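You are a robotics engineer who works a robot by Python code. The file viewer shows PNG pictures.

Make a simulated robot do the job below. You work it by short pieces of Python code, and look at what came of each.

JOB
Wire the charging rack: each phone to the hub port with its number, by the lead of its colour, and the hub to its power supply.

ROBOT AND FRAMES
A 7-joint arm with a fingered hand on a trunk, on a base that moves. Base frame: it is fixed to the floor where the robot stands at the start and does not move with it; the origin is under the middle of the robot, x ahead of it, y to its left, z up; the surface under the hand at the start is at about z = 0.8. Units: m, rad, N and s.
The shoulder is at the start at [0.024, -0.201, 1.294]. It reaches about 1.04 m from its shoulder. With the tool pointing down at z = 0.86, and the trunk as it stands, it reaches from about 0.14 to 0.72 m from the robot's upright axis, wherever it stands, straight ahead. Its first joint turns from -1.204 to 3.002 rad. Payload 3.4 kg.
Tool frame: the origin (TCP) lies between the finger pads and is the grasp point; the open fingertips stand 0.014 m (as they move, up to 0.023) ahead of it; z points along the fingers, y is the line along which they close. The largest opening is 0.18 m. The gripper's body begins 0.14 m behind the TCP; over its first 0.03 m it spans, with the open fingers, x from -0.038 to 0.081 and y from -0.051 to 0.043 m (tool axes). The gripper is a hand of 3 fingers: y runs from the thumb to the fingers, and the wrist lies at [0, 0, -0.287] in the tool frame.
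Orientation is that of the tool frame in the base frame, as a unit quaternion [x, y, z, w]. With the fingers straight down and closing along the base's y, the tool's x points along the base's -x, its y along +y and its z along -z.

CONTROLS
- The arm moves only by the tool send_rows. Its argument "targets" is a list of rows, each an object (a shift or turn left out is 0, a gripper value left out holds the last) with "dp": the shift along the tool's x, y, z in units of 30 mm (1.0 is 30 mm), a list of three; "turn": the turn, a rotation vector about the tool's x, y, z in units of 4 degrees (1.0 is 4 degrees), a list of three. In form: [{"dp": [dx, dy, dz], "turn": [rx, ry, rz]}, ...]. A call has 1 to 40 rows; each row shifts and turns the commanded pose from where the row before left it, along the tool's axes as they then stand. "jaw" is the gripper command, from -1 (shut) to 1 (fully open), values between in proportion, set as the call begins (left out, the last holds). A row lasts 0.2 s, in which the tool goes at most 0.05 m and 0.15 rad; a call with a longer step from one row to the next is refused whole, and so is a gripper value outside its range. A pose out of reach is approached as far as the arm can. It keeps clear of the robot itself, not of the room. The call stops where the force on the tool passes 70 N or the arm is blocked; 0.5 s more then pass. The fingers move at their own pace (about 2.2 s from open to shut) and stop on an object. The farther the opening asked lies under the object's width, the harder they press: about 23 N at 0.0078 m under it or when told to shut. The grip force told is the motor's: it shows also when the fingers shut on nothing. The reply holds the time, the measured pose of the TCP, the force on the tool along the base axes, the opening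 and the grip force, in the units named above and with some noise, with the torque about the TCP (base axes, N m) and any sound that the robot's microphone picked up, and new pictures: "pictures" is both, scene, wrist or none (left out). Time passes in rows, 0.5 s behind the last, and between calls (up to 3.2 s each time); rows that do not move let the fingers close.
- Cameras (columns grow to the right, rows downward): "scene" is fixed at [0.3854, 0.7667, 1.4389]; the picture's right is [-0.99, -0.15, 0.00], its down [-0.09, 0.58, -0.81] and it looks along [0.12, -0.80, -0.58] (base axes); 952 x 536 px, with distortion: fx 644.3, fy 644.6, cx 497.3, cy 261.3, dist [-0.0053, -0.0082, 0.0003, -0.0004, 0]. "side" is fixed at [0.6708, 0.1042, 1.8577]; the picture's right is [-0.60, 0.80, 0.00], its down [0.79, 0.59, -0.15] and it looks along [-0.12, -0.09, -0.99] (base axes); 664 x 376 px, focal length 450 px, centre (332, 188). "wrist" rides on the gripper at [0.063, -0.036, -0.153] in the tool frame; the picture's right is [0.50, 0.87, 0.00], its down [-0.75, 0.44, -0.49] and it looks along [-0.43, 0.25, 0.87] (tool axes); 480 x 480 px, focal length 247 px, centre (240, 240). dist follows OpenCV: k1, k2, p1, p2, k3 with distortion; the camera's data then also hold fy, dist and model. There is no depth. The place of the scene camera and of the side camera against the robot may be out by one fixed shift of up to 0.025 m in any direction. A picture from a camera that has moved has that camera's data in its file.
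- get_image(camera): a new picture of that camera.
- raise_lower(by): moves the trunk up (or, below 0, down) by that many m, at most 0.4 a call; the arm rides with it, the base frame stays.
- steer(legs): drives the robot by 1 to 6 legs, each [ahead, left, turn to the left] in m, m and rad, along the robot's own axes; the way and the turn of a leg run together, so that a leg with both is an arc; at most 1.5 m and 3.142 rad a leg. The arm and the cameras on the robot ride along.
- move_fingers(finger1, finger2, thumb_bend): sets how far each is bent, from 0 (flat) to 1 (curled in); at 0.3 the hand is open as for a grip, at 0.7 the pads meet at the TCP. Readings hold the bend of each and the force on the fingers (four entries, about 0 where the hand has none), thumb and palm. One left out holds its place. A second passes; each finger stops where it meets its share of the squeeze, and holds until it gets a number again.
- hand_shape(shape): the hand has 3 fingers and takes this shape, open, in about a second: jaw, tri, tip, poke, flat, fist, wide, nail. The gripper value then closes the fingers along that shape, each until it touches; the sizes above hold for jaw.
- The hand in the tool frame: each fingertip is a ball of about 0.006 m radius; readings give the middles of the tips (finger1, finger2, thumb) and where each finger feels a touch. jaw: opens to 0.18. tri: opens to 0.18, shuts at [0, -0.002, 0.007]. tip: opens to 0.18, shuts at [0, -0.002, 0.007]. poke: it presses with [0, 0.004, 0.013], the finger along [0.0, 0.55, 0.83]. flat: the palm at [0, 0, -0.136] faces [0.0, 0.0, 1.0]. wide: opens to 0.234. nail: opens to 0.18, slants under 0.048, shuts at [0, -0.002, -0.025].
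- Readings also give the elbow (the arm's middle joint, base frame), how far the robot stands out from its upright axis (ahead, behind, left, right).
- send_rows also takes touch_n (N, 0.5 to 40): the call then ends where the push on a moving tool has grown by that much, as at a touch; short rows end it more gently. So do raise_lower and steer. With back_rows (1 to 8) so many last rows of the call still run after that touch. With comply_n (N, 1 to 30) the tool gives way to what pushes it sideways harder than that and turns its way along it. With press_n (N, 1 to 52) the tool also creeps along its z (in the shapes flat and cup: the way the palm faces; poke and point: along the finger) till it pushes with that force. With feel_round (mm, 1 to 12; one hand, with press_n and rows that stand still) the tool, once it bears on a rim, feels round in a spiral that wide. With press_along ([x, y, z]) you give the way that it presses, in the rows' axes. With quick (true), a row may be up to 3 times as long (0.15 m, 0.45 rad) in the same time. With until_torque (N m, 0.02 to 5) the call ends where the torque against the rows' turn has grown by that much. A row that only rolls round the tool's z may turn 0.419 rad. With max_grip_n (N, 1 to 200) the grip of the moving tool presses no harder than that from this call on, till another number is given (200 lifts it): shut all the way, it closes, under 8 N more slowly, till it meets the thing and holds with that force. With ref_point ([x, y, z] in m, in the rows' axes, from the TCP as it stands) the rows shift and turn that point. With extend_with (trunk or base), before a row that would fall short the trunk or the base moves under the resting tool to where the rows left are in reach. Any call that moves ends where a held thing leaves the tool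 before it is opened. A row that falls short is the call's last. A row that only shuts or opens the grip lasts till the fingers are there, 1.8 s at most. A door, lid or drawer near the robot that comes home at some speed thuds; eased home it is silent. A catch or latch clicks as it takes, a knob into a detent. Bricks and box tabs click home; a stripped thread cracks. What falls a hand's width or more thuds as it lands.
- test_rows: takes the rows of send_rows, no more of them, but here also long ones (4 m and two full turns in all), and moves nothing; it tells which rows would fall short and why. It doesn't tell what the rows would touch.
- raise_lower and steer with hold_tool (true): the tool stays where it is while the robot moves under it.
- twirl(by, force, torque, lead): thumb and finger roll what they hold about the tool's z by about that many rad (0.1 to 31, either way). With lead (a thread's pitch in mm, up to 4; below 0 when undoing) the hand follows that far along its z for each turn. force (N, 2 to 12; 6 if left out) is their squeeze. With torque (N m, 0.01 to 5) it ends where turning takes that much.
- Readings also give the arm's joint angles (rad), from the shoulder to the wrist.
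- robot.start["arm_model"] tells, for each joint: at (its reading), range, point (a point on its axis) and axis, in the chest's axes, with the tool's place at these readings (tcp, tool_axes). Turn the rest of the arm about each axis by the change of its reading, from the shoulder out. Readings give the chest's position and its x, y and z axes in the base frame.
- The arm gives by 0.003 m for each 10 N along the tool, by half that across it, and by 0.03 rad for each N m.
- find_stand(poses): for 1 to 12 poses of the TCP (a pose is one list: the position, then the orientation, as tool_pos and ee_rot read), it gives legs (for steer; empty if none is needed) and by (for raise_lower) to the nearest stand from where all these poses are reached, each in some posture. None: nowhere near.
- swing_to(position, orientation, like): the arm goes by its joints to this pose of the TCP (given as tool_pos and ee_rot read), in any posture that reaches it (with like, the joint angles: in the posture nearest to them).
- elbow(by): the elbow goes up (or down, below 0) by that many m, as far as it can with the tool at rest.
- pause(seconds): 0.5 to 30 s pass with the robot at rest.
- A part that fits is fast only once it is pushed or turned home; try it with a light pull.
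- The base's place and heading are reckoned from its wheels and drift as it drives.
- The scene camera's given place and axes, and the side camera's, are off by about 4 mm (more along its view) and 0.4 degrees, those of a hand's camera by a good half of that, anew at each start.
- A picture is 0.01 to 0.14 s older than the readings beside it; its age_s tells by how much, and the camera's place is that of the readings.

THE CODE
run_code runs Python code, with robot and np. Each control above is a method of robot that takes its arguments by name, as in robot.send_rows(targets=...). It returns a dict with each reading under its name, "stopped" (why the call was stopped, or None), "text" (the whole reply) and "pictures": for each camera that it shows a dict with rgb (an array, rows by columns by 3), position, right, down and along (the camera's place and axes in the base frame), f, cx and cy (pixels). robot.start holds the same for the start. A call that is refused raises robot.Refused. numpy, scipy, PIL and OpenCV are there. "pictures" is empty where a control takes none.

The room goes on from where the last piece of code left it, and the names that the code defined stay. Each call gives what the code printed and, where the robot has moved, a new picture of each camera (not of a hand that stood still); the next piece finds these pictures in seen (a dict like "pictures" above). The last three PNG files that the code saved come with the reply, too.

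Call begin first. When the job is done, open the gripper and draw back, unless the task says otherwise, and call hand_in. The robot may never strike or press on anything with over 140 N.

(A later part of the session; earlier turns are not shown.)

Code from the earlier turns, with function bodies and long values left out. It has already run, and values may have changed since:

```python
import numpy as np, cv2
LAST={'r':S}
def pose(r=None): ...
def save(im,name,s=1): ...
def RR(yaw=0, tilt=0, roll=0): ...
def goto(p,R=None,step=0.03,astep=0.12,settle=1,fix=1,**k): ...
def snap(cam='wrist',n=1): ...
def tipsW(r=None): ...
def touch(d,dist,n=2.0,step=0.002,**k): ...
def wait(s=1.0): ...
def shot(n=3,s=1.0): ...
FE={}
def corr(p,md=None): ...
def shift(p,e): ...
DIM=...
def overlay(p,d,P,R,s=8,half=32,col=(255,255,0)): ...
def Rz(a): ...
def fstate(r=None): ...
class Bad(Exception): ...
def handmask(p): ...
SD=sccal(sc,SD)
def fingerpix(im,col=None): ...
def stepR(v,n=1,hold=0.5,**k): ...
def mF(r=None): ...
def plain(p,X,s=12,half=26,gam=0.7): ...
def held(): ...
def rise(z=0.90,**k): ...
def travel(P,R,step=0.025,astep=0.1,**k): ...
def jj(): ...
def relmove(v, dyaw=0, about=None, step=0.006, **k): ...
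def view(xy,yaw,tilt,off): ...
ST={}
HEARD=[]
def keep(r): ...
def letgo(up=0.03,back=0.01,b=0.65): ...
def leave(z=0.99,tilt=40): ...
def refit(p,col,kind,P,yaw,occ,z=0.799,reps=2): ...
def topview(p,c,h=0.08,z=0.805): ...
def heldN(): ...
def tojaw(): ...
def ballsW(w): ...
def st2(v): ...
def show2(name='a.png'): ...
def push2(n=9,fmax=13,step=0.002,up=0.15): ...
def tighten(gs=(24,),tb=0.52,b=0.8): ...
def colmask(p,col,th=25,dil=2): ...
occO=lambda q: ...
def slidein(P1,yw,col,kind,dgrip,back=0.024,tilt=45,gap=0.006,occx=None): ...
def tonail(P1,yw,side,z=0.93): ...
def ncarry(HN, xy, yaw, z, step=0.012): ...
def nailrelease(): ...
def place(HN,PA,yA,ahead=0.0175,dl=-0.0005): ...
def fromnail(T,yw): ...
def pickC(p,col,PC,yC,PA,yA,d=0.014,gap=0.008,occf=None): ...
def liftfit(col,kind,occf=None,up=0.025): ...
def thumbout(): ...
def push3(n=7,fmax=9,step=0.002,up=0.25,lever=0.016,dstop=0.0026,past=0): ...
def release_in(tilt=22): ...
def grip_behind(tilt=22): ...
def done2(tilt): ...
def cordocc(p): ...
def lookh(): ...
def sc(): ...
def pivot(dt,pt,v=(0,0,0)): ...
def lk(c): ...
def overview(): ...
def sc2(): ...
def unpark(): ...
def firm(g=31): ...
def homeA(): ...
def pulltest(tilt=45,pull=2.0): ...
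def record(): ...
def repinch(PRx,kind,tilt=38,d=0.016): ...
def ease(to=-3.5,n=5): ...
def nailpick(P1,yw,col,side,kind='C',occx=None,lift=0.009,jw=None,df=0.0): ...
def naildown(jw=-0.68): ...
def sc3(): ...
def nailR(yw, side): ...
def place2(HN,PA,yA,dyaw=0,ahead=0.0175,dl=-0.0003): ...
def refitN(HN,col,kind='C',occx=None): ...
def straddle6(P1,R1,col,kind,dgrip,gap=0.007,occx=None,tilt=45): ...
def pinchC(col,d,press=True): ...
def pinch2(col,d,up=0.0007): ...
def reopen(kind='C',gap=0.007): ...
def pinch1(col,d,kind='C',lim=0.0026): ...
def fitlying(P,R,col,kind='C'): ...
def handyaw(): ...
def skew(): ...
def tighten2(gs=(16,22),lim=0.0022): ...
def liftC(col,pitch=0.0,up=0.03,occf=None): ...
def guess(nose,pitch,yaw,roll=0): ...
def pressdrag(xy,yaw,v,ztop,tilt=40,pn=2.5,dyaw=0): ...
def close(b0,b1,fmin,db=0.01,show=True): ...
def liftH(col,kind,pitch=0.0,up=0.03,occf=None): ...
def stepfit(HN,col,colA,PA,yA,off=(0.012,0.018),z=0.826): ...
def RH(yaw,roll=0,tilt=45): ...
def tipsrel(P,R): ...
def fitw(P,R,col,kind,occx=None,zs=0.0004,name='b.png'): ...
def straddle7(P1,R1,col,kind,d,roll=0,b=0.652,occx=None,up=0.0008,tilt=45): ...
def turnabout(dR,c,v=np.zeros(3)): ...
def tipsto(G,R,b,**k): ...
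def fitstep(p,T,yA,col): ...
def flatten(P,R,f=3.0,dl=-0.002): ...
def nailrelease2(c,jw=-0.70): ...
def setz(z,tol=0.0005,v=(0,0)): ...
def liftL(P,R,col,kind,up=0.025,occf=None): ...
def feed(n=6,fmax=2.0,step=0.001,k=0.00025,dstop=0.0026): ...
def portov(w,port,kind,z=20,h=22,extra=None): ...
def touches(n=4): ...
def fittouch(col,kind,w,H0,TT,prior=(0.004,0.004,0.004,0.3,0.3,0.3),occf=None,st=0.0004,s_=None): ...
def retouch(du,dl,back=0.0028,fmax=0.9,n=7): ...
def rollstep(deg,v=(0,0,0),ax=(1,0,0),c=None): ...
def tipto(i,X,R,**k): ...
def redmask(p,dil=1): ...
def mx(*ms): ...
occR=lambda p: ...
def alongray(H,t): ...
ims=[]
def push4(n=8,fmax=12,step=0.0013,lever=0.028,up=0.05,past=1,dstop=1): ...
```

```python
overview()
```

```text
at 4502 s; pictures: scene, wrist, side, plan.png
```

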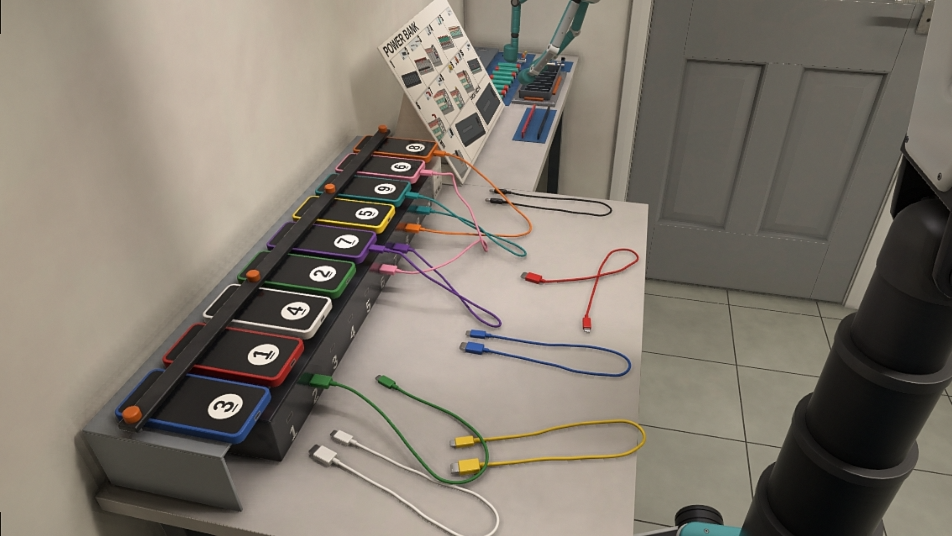

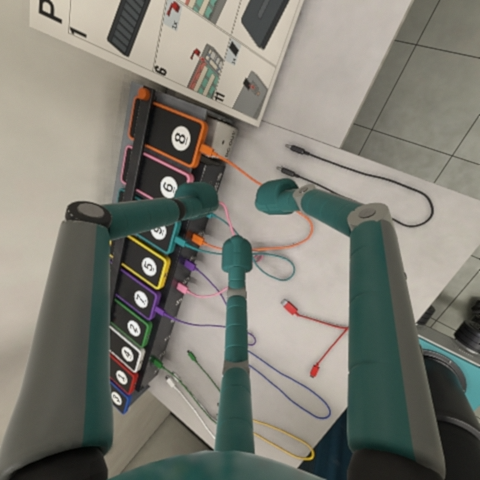

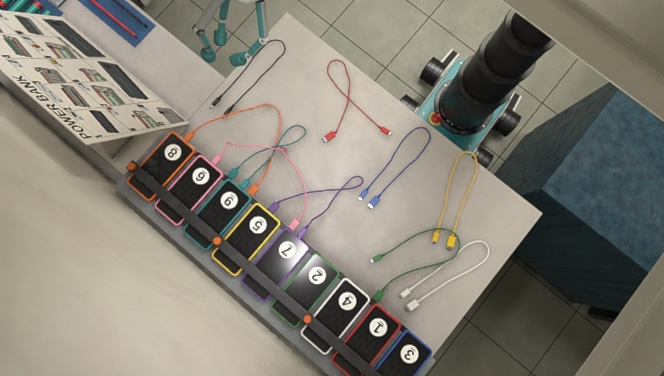

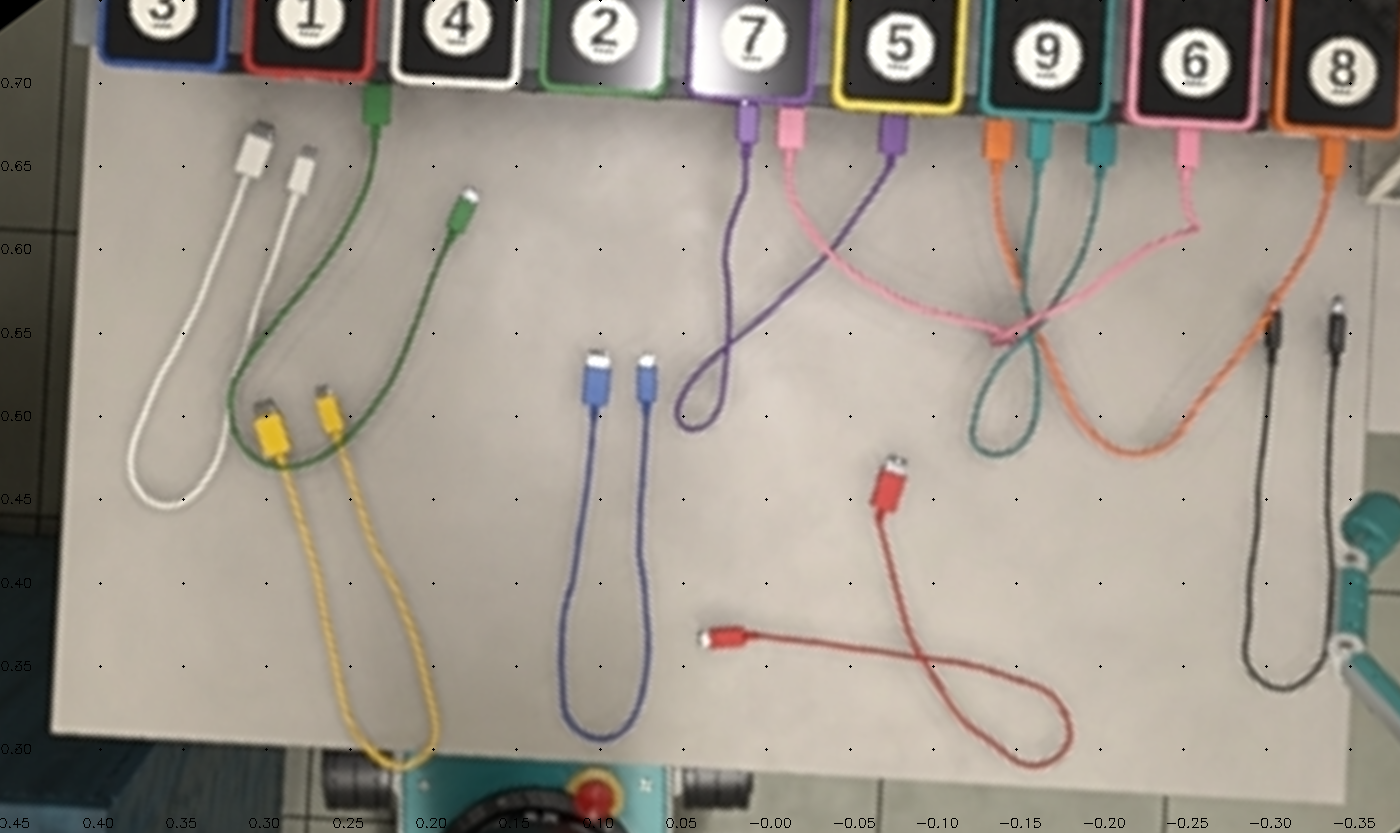

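```python
travel([0.50,-0.05,1.0],RR(-5,30,-90));jj()
p=view(np.array([0.50,0.09]),0,45,(-0.05,0.06,0.07))
save(topview(p,np.array([0.50,0.10]),0.16,0.803),'a.png')
PB,yB=refit(p,'blue','A',np.array([0.53,0.10,0.8]),np.radians(-5),handmask(p),reps=3);PBC,yBC=refit(p,'blue','C',np.array([0.528,0.072,0.8]),np.radians(-3),handmask(p),reps=3);jj()
```

```text
q [0.36, 0.84, -0.82, 2.47, 0.36, -1.73, -1.96] elbow [0.16, -0.31, 1.13]
refit blue A [0.5304 0.1013] -4.5 rms 3.8
refit blue C [0.5306 0.0718] -0.7 rms 4.2
q [0.2, 0.45, -1.34, 2.07, -0.47, -1.51, -1.77] elbow [0.12, -0.18, 1.02]
at 4509 s; pictures: scene, wrist, side, a.png
```

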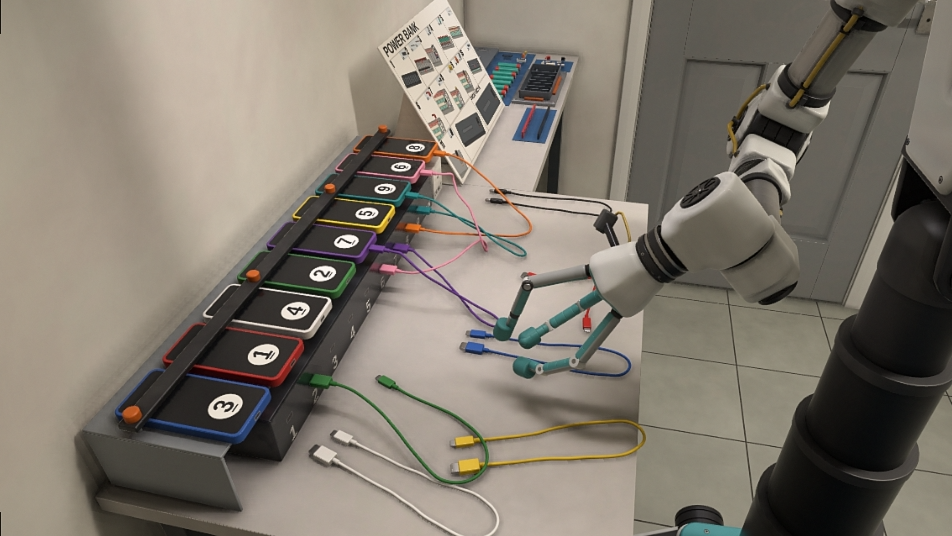

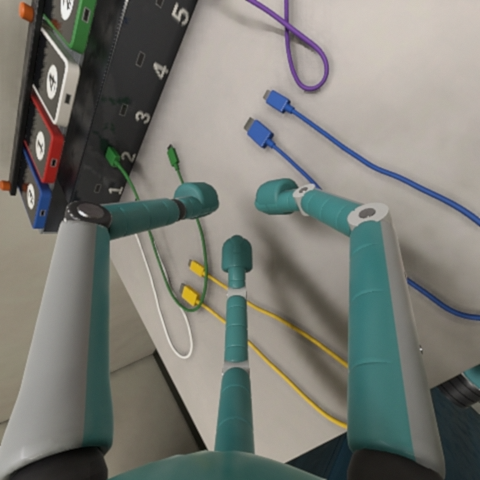

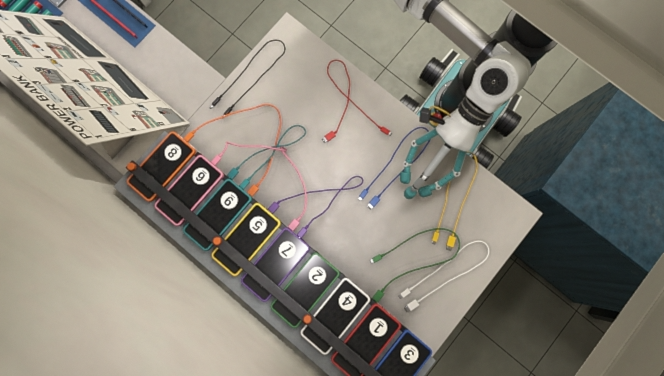

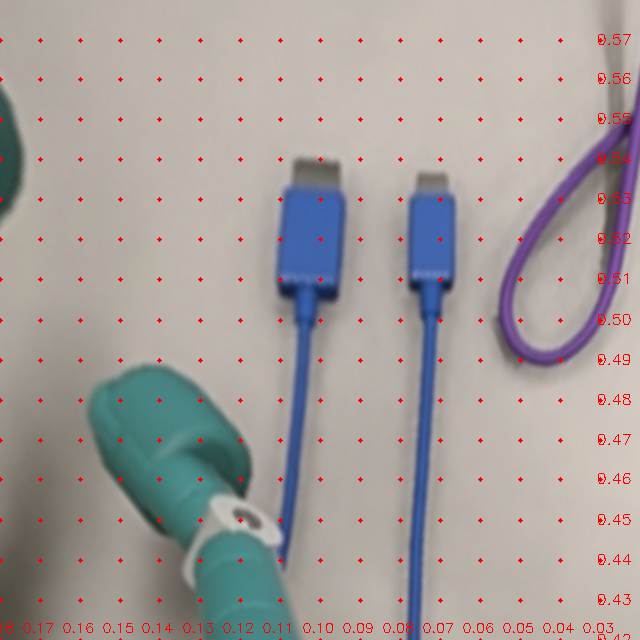

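```python
travel([0.47,0.09,0.89],RR(0,10,-90));r=keep(robot.hand_shape(shape='poke'));wait(1.0);fstate();print(tipsW().round(4),LAST['r']['bend']);jj()
s_=shift(snap('scene',3),SD);save(plain(s_,np.array([0.47,0.09,0.92]),6,80),'a.png')
```

```text
tips [[14.6, 8.1, -46.2], [-13.1, 8.4, -45.7], [0.0, -0.3, 7.3]] f 0.1 0.0 0.1 g 0.1 w 0.0001 F [0.16, -0.04, 0.14] z 0.8909
[[0.4538 0.0742 0.9348]
 [0.4534 0.1019 0.9343]
 [0.4718 0.089  0.8838]] [0.74, 0.74, 0.7]
q [0.4, 0.43, -0.95, 2.14, 0.44, -1.89, -2.06] elbow [0.2, -0.18, 1.05]
at 4514 s; pictures: scene, wrist, side, a.png
```

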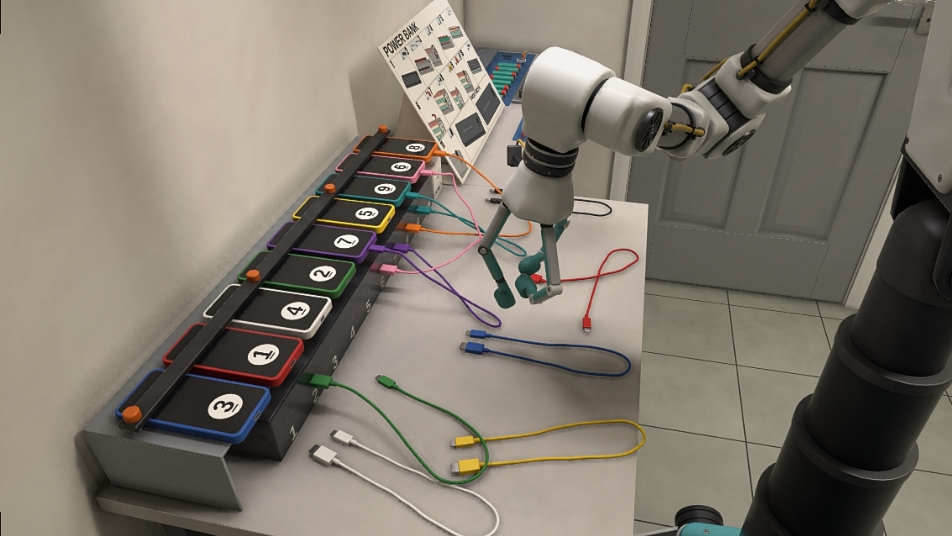

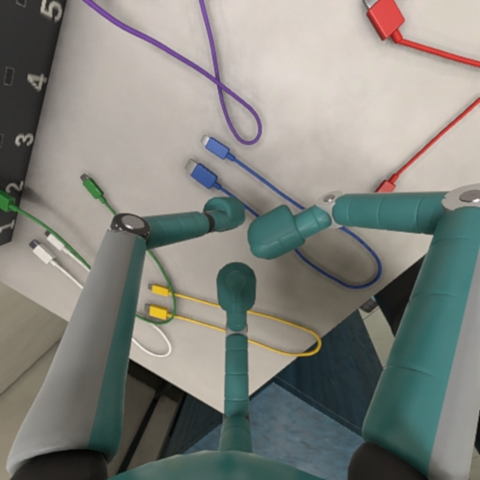

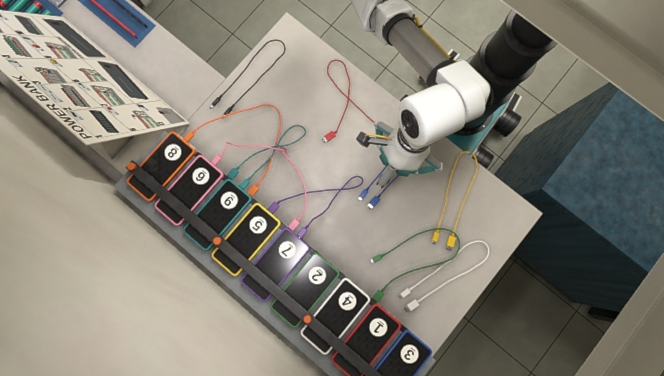

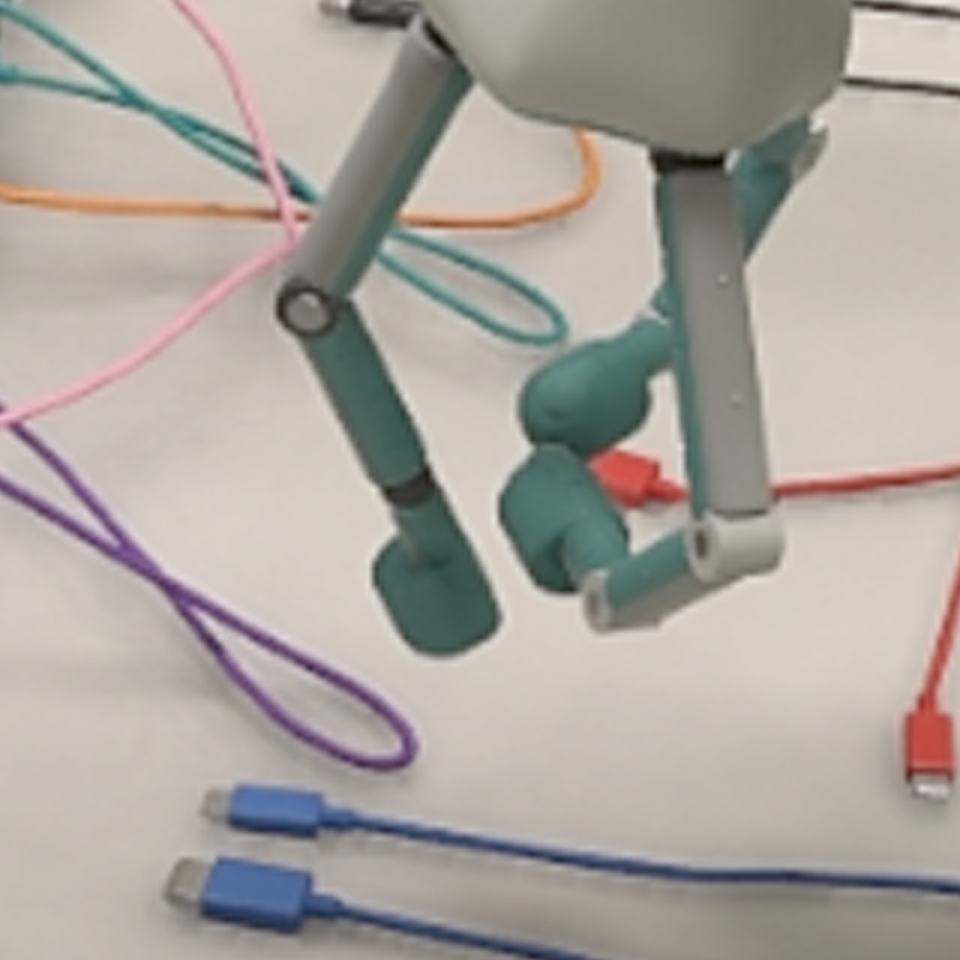

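```python
def nudge(xy,path,yaw=0,tilt=10,n=3,up=0.05,zmax=0.8095):
    # shape poke: the thumb comes down at xy and slides along path (world offsets)
    R=RR(yaw,tilt,-90);G=np.r_[xy,0.8065];b=np.array([0,0,0.0073])
    if LAST['r'].get('shape')!='poke': keep(robot.hand_shape(shape='poke'));wait(0.6)
    travel(G+[0,0,0.045]-R.apply(b),R);travel(G+[0,0,0.010]-R.apply(b),R,step=0.008)
    r=touch([0,0,-1],0.016,n=1.5,step=0.0012);print('down',r['stopped'] is not None,tipsW()[2].round(4))
    if tipsW()[2,2]>zmax:
        r=touch([0,0,-1],0.005,n=1.8,step=0.001);print('again',tipsW()[2].round(4))
        if tipsW()[2,2]>zmax: P,R=pose();goto(P+[0,0,0.03],R,fix=0,step=0.01);raise Bad('touched high')
    stepR([0,0,0.0005],hold=0);z0=pose()[0][2]
    for v in path:
        v=np.r_[v,z0-pose()[0][2]];r=touch(v,np.linalg.norm(v),n=n,step=0.004);print(r['stopped'] and r['stopped'][:20],r['force'],tipsW()[2].round(4))
        if r['stopped']: break
    relmove(-v/np.linalg.norm(v)*0.003+[0,0,0.003]);P,R=pose();goto(P+[0,0,up],R,fix=0,step=0.01)
nudge([0.478,0.090],[(0.018,0.004),(0.014,0.010),(0.006,0.014)])
relmove(np.array([-0.02,0.02,0.01]));q=corr(shot(3,0.6));save(topview(q,np.array([0.52,0.11]),0.14,0.803),'a.png')
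```

```text
down True [0.4779 0.0906 0.8053]
None [-0.7, 0.8, 0.7] [0.4934 0.0919 0.8071]
None [-0.2, -1.5, 1.5] [0.506  0.1037 0.8071]
None [0.5, -0.6, 0.5] [0.516  0.1174 0.8069]
at 4528 s; pictures: scene, wrist, side, a.png
```

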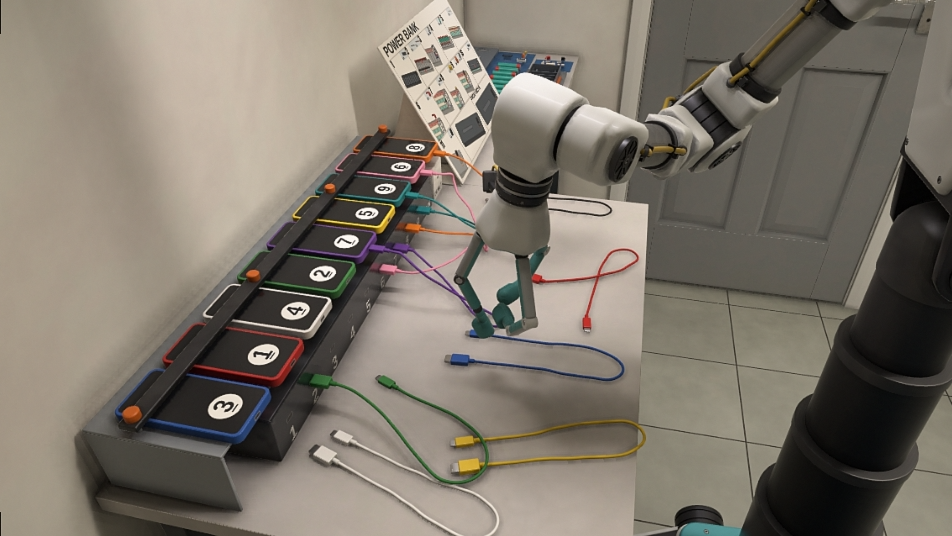

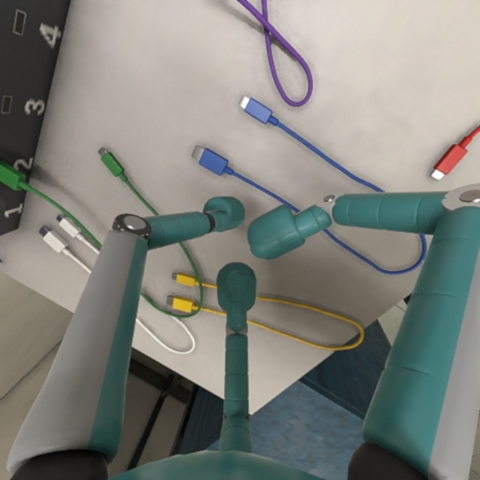

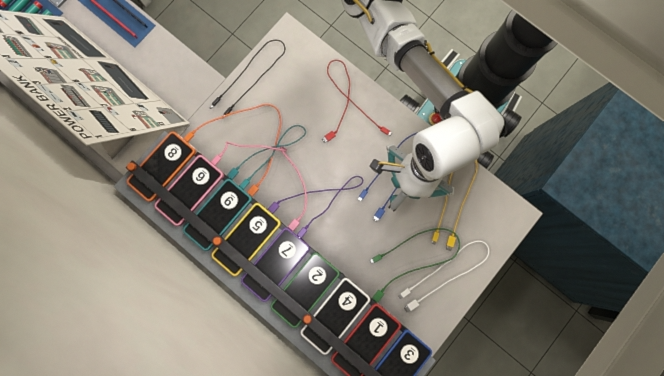

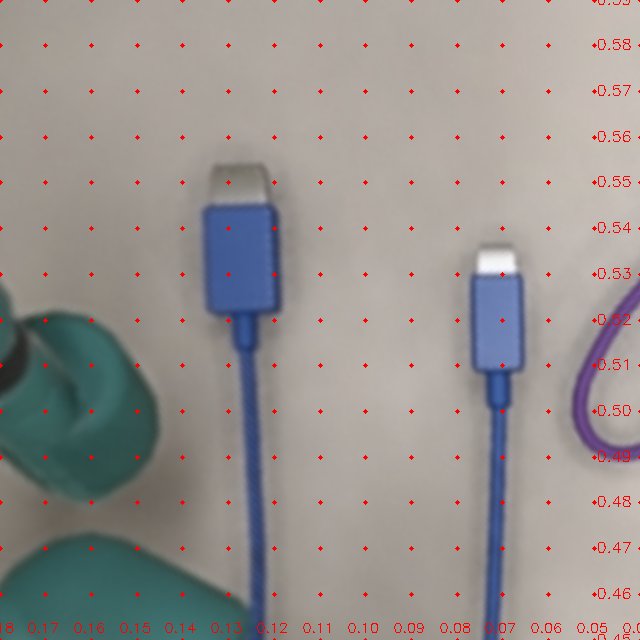

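```python
fp=fingerpix(q['rgb'])
PA,yA=refit(q,'blue','A',np.array([0.545,0.127,0.8]),np.radians(2),fp,reps=3)
tojaw()
p=view(np.array([0.60,0.18]),-15,45,(-0.06,0.06,0.07));jj()
PC,yC=refit(p,'green','C',np.array([0.627,0.179,0.8]),np.radians(-25),handmask(p),reps=4)
save(np.hstack([topview(p,np.array([0.58,0.20]),0.2,0.803),overlay(p,DIM['C'],PC,Rz(yC),10,32)]),'a.png')
```

```text
refit blue A [0.5447 0.1274] 2.0 rms 3.0
q [0.48, 0.04, -1.37, 1.57, -0.31, -1.65, -1.56] elbow [0.23, -0.03, 1.04]
refit green C [0.6314 0.1789] -25.3 rms 3.0
at 4537 s; pictures: scene, wrist, side, a.png
```

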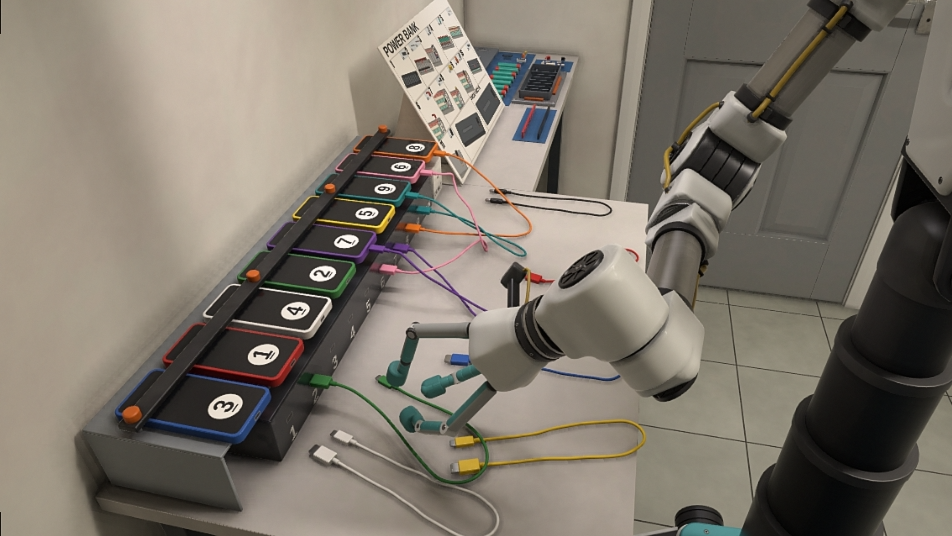

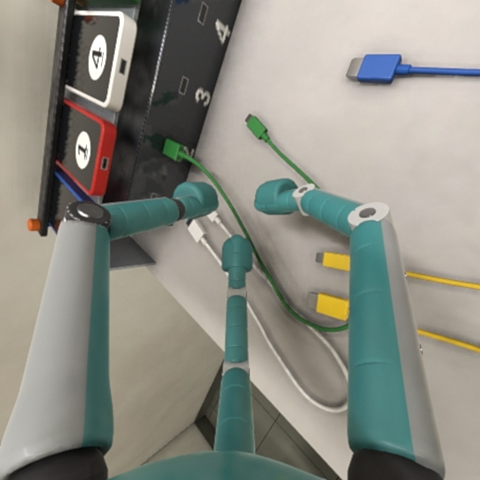

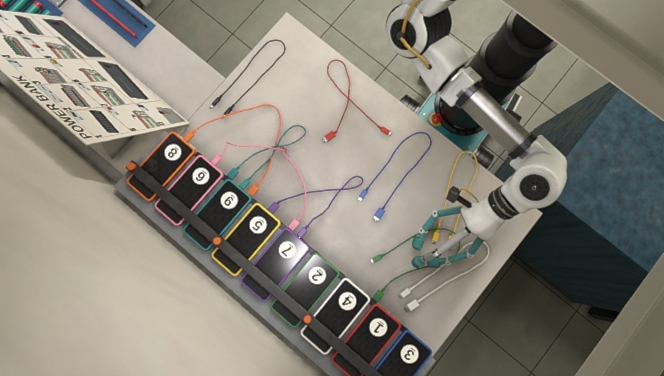

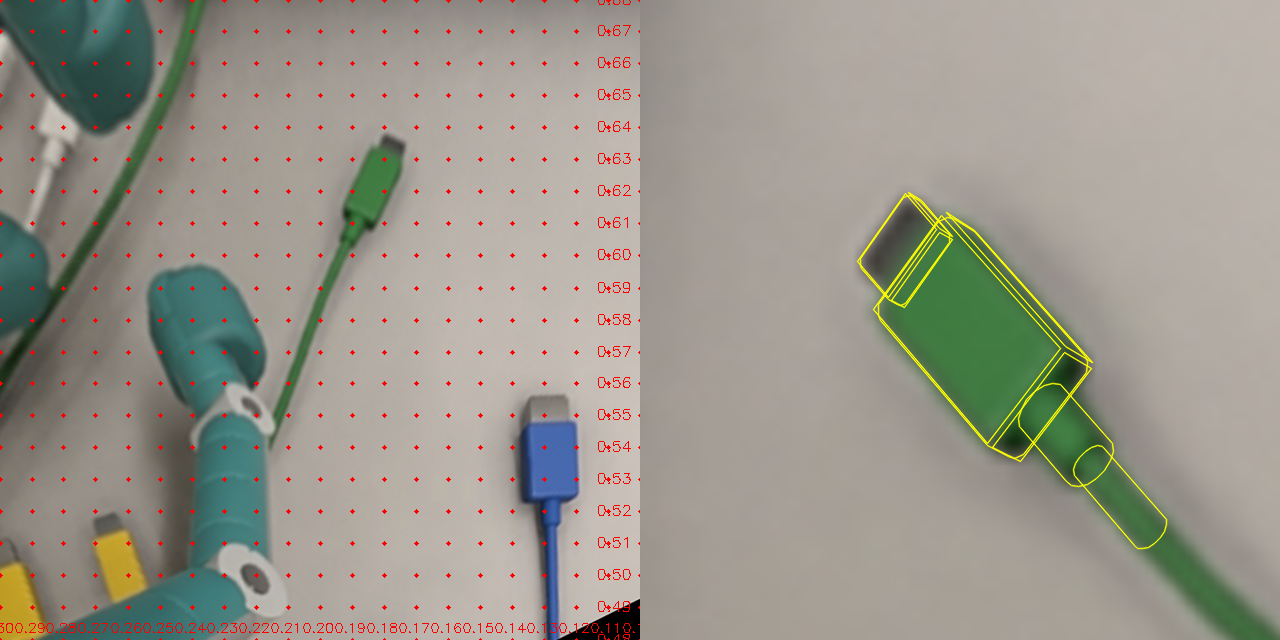

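```python
rise(0.90)
nudge([0.572,0.224],[(-0.018,-0.02),(-0.035,-0.02),(-0.015,-0.005)],tilt=15);jj()
relmove(np.array([0.0,0.04,0.015]));q=corr(shot(3,0.6));save(topview(q,np.array([0.55,0.19]),0.2,0.803),'a.png')
```

```text
down True [0.5727 0.2242 0.8059]
None [0.1, 0.0, 0.0] [0.5534 0.2057 0.8068]
None [-0.7, 0.1, 0.9] [0.518  0.1843 0.806 ]
None [1.2, 0.0, 3.1] [0.5025 0.179  0.8057]
q [0.47, 0.24, -1.07, 1.92, 0.3, -1.8, -2.01] elbow [0.23, -0.11, 1.04]
at 4557 s; pictures: scene, wrist, side, a.png
```

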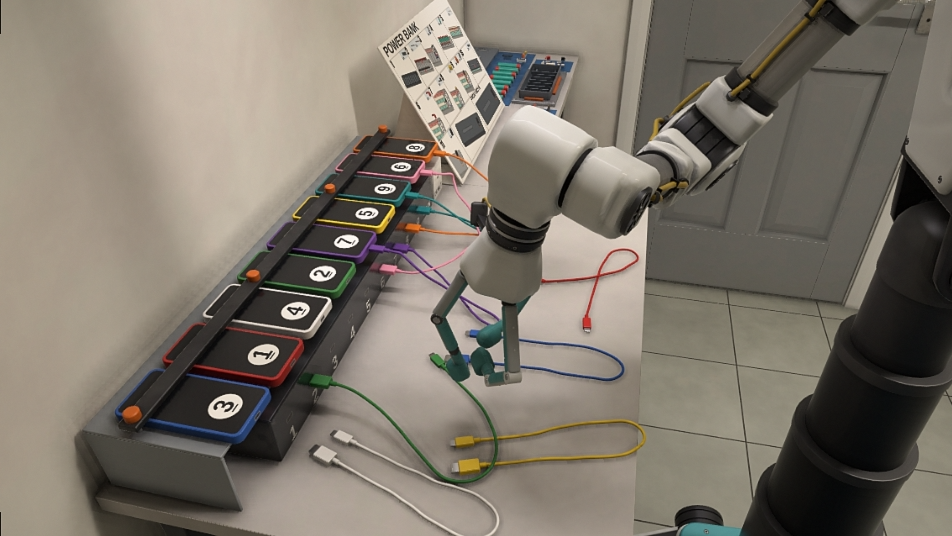

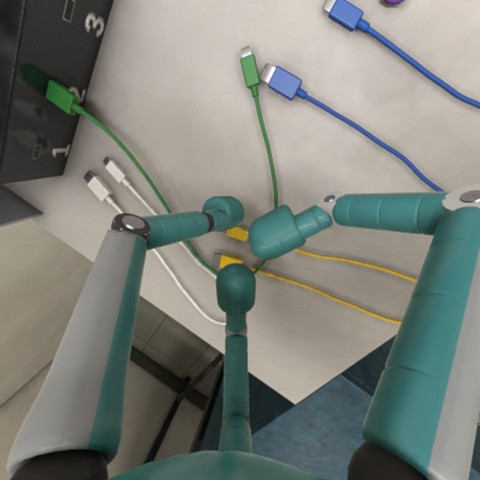

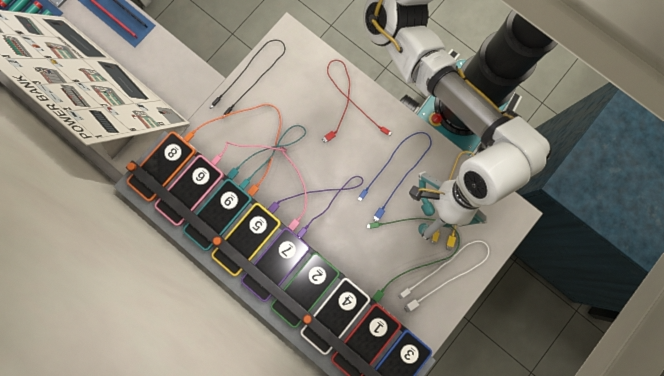

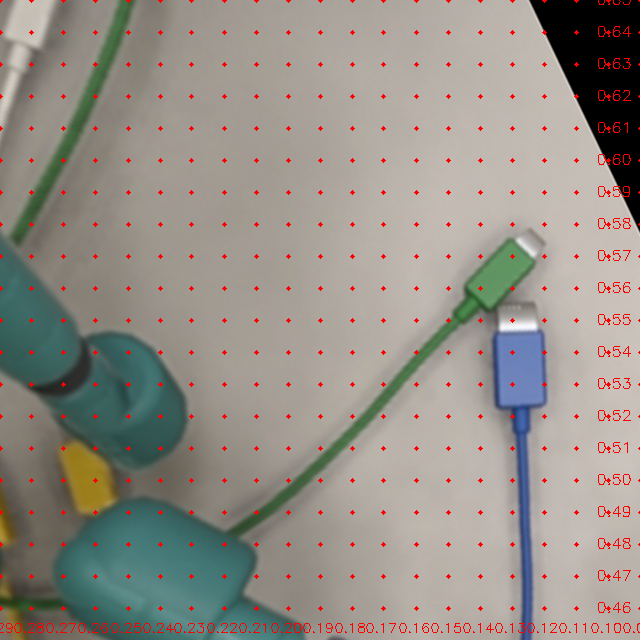

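```python
nudge([0.518,0.158],[(0.017,0.012),(0.014,0.024)],tilt=15)
relmove(np.array([-0.03,0.03,0.015]));q=corr(shot(3,0.6));save(topview(q,np.array([0.56,0.19]),0.2,0.803),'a.png')
```

```text
down True [0.5167 0.1609 0.8063]
None [0.0, -1.0, 0.4] [0.5344 0.1728 0.8064]
None [-0.4, -0.6, 0.6] [0.548  0.1967 0.8078]
at 4572 s; pictures: scene, wrist, side, a.png
```

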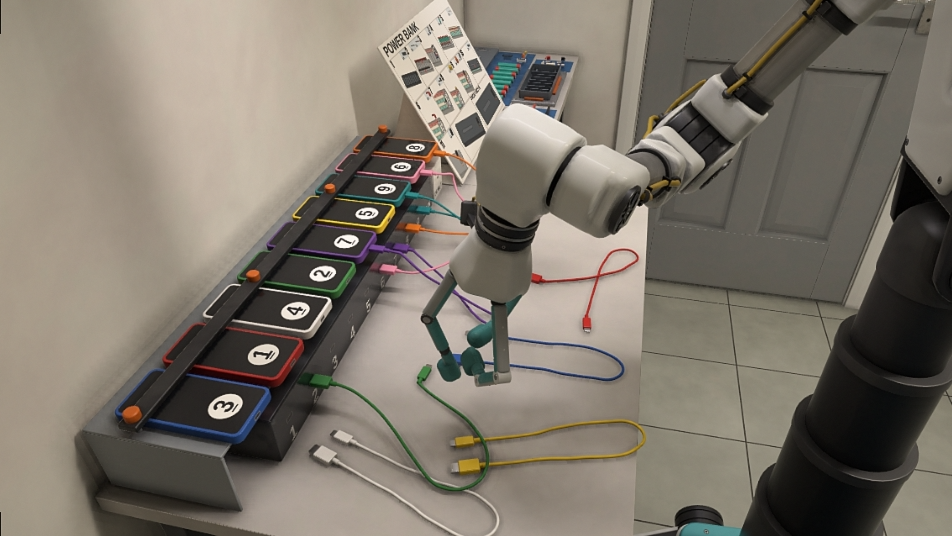

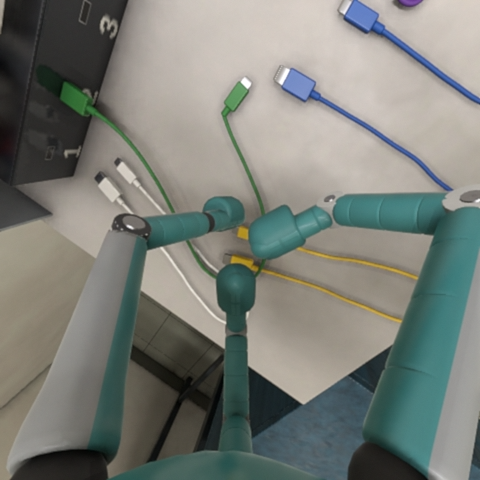

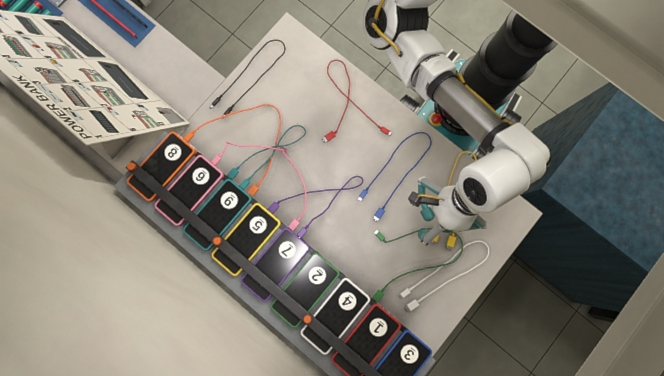

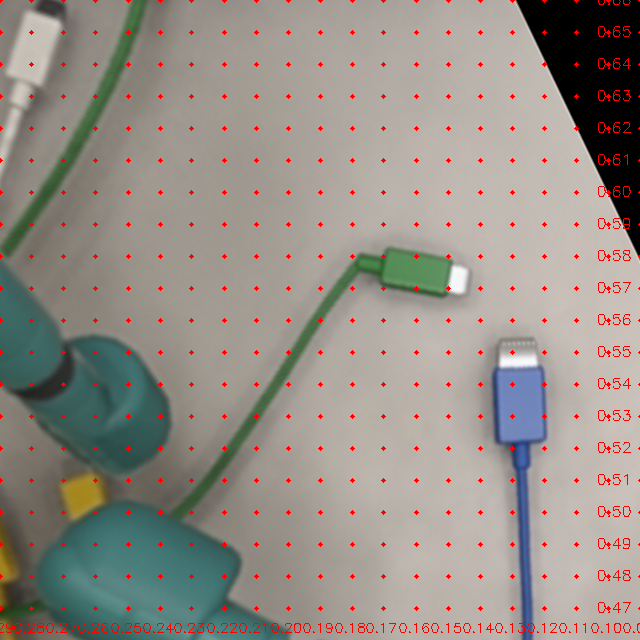

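```python
nudge([0.551,0.155],[(0.016,-0.003),(0.014,0.001)],tilt=15)
relmove(np.array([-0.04,0.05,0.015]));q=corr(shot(3,0.6));save(topview(q,np.array([0.57,0.17]),0.14,0.803),'a.png')
```

```text
down True [0.5515 0.154  0.807 ]
None [-0.1, 0.5, -0.3] [0.5692 0.1511 0.808 ]
None [0.2, 0.8, -0.2] [0.5816 0.1527 0.8062]
at 4586 s; pictures: scene, wrist, side, a.png
```

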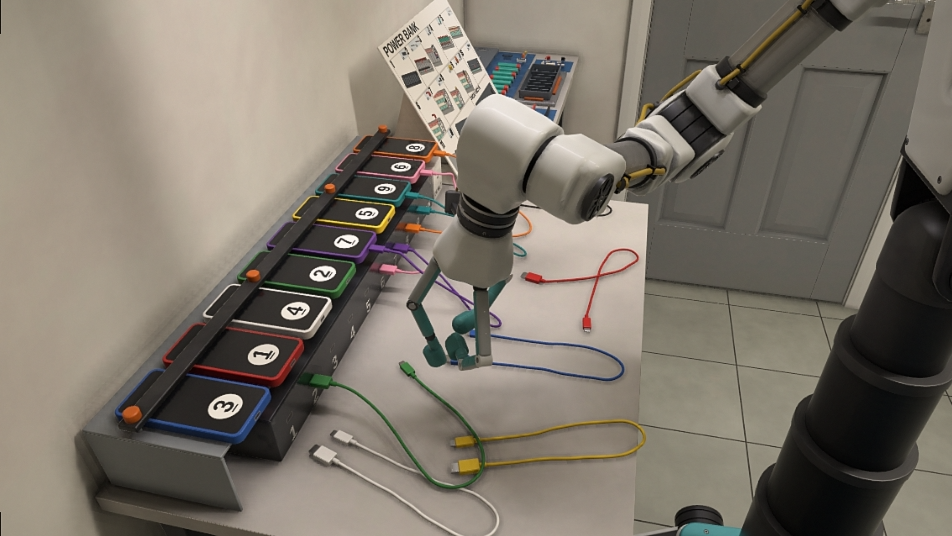

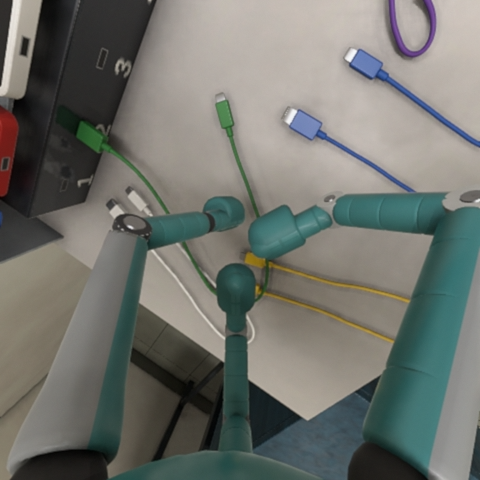

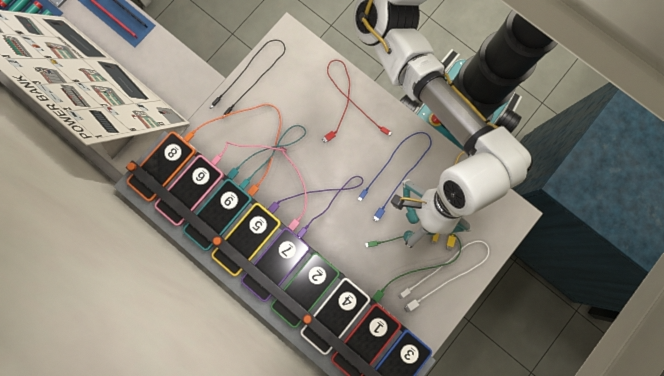

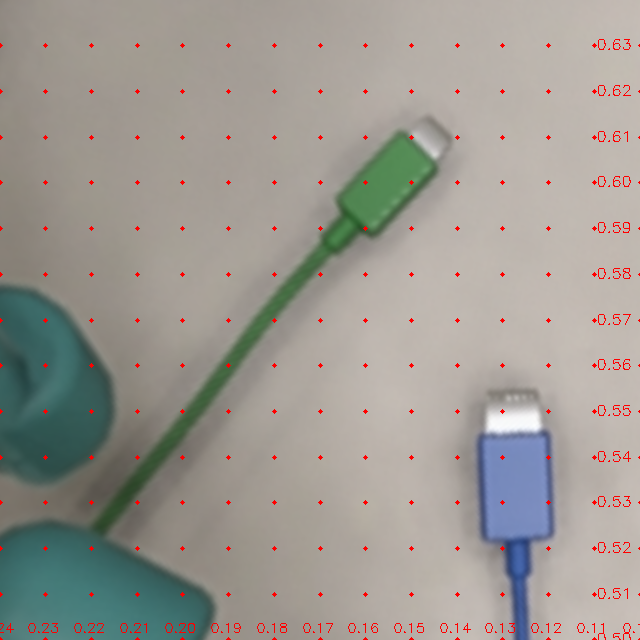

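```python
fp=fingerpix(q['rgb'])
PC,yC=refit(q,'green','C',np.array([0.607,0.148,0.8]),np.radians(-45),np.zeros_like(fp),reps=3)
PA,yA=refit(q,'blue','A',np.array([0.545,0.127,0.8]),np.radians(2),np.zeros_like(fp),reps=3)
tonail(PC+[-0.01,0,0],yC,1)
HN=nailpick(PC+Rz(yC).apply([-0.001,0,0]),yC,'green',1)
```

```text
refit green C [0.6075 0.148 ] -43.6 rms 2.8
refit blue A [0.5453 0.1277] 2.3 rms 3.7
q [0.69, 0.11, -0.8, 1.64, 0.6, -2.02, -0.94] elbow [0.31, -0.06, 1.09]
refit green C [0.6076 0.1481] -44.0 rms 2.3
recheck [ 1.7 -1.8  0. ]
down True [0.8066 0.808  0.808 ]
tips [[15.7, 8.6, -23.8], [-15.0, 7.8, -25.2], [0.3, -17.4, -25.2]] f 0.0 0.1 5.1 g 0.0 w 0.0215 F [0.31, -0.97, 3.51] z 0.7825
tips [[10.9, 5.7, -26.0], [-12.3, 7.2, -24.6], [0.2, -12.4, -26.0]] f 3.8 6.7 4.4 g 4.8 w 0.015 F [-0.03, -0.57, 4.72] z 0.7812
tips [[11.1, 4.7, -24.9], [-12.3, 7.2, -24.6], [-0.8, -12.0, -26.2]] f 2.8 3.5 1.7 g 3.3 w 0.013 F [-0.31, 0.02, -0.1] z 0.7869
[[0.0079, 0.0045, -0.0252], [-0.0079, 0.0041, -0.0245], [-0.0042, -0.009, -0.0248]]
pose [0.6081 0.1498 0.8084] yaw,pitch(down),roll [-36.9   0.1  -0.1] rms 3.5
at 4609 s; pictures: scene, wrist, side, a.png
```

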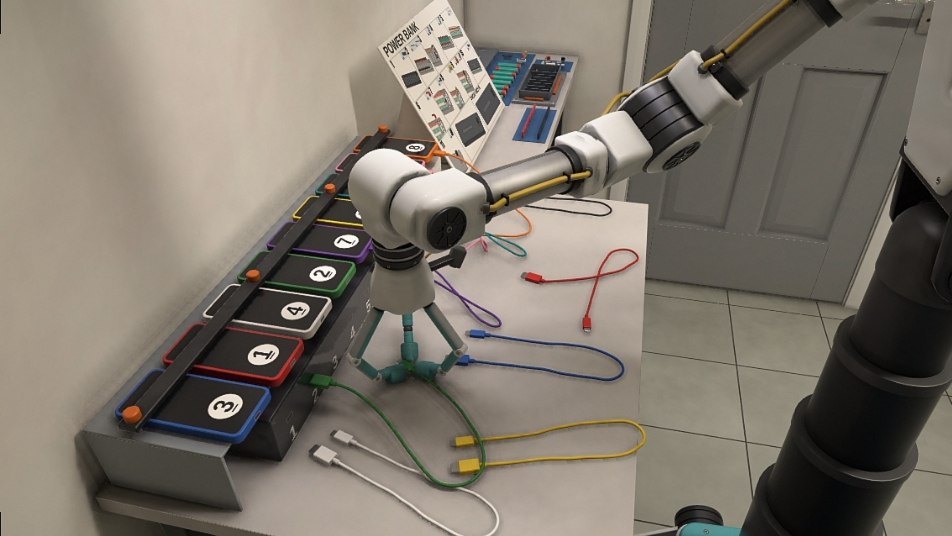

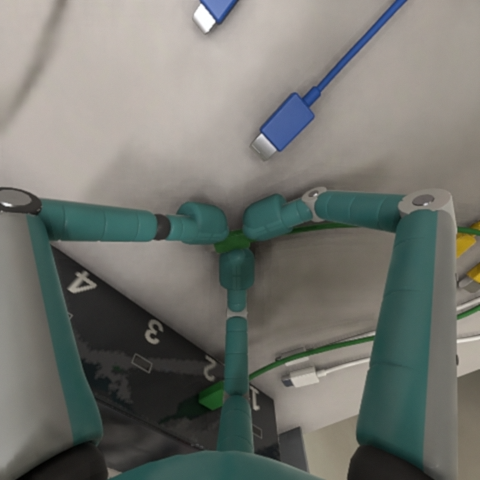

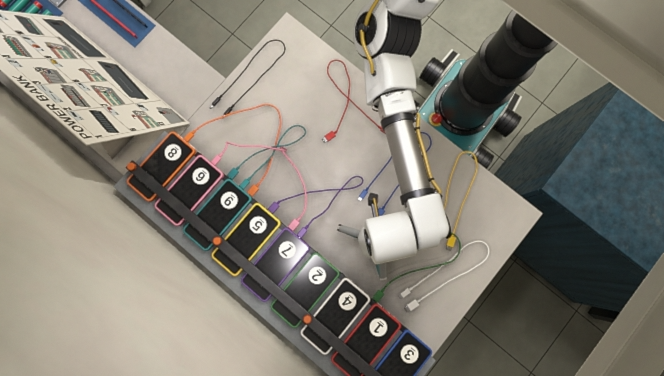

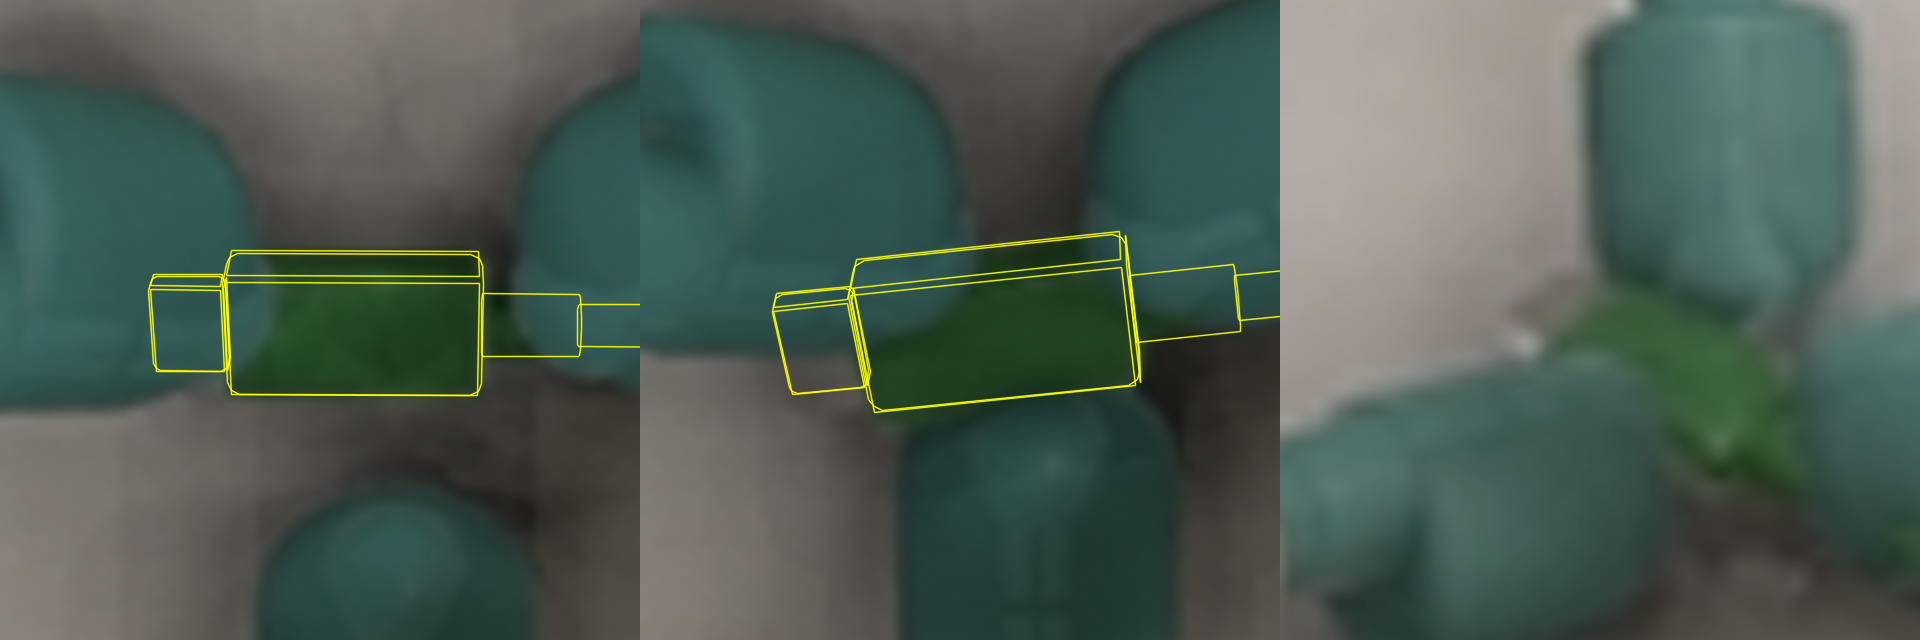

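```python
relmove(np.array([0,0,0.016]),step=0.005);heldN()
ncarry(HN,[0.54,0.125],-15,0.828,step=0.008);ncarry(HN,[0.49,0.11],0,0.828,step=0.008)
HN,PA,yA=stepfit(HN,'green','blue',PA,yA,off=(0.010,0.016))
```

```text
tips [[10.6, 6.8, -25.4], [-12.3, 7.2, -24.6], [-0.8, -12.0, -26.2]] f 3.1 3.8 1.7 g 3.5 w 0.0131 F [0.5, 0.0, -0.7] z 0.8068
tips [[10.6, 6.8, -25.4], [-12.3, 7.2, -24.6], [-0.8, -12.0, -26.2]] f 3.2 3.8 1.9 g 3.2 w 0.0131 F [-0.8, 0.1, 0.1] z 0.8071
tips [[10.6, 6.8, -25.4], [-12.3, 7.2, -24.6], [-0.8, -12.0, -26.2]] f 3.4 3.8 1.9 g 2.8 w 0.0131 F [0.0, 0.2, -0.9] z 0.8033
pose [0.5555 0.1455 0.8256] yaw,pitch(down),roll [ 5.7 -0.  -0.3] rms 2.8
refit blue A [0.5459 0.1285] 3.1 rms 6.8
at 4619 s; pictures: scene, wrist, side, b.png
```

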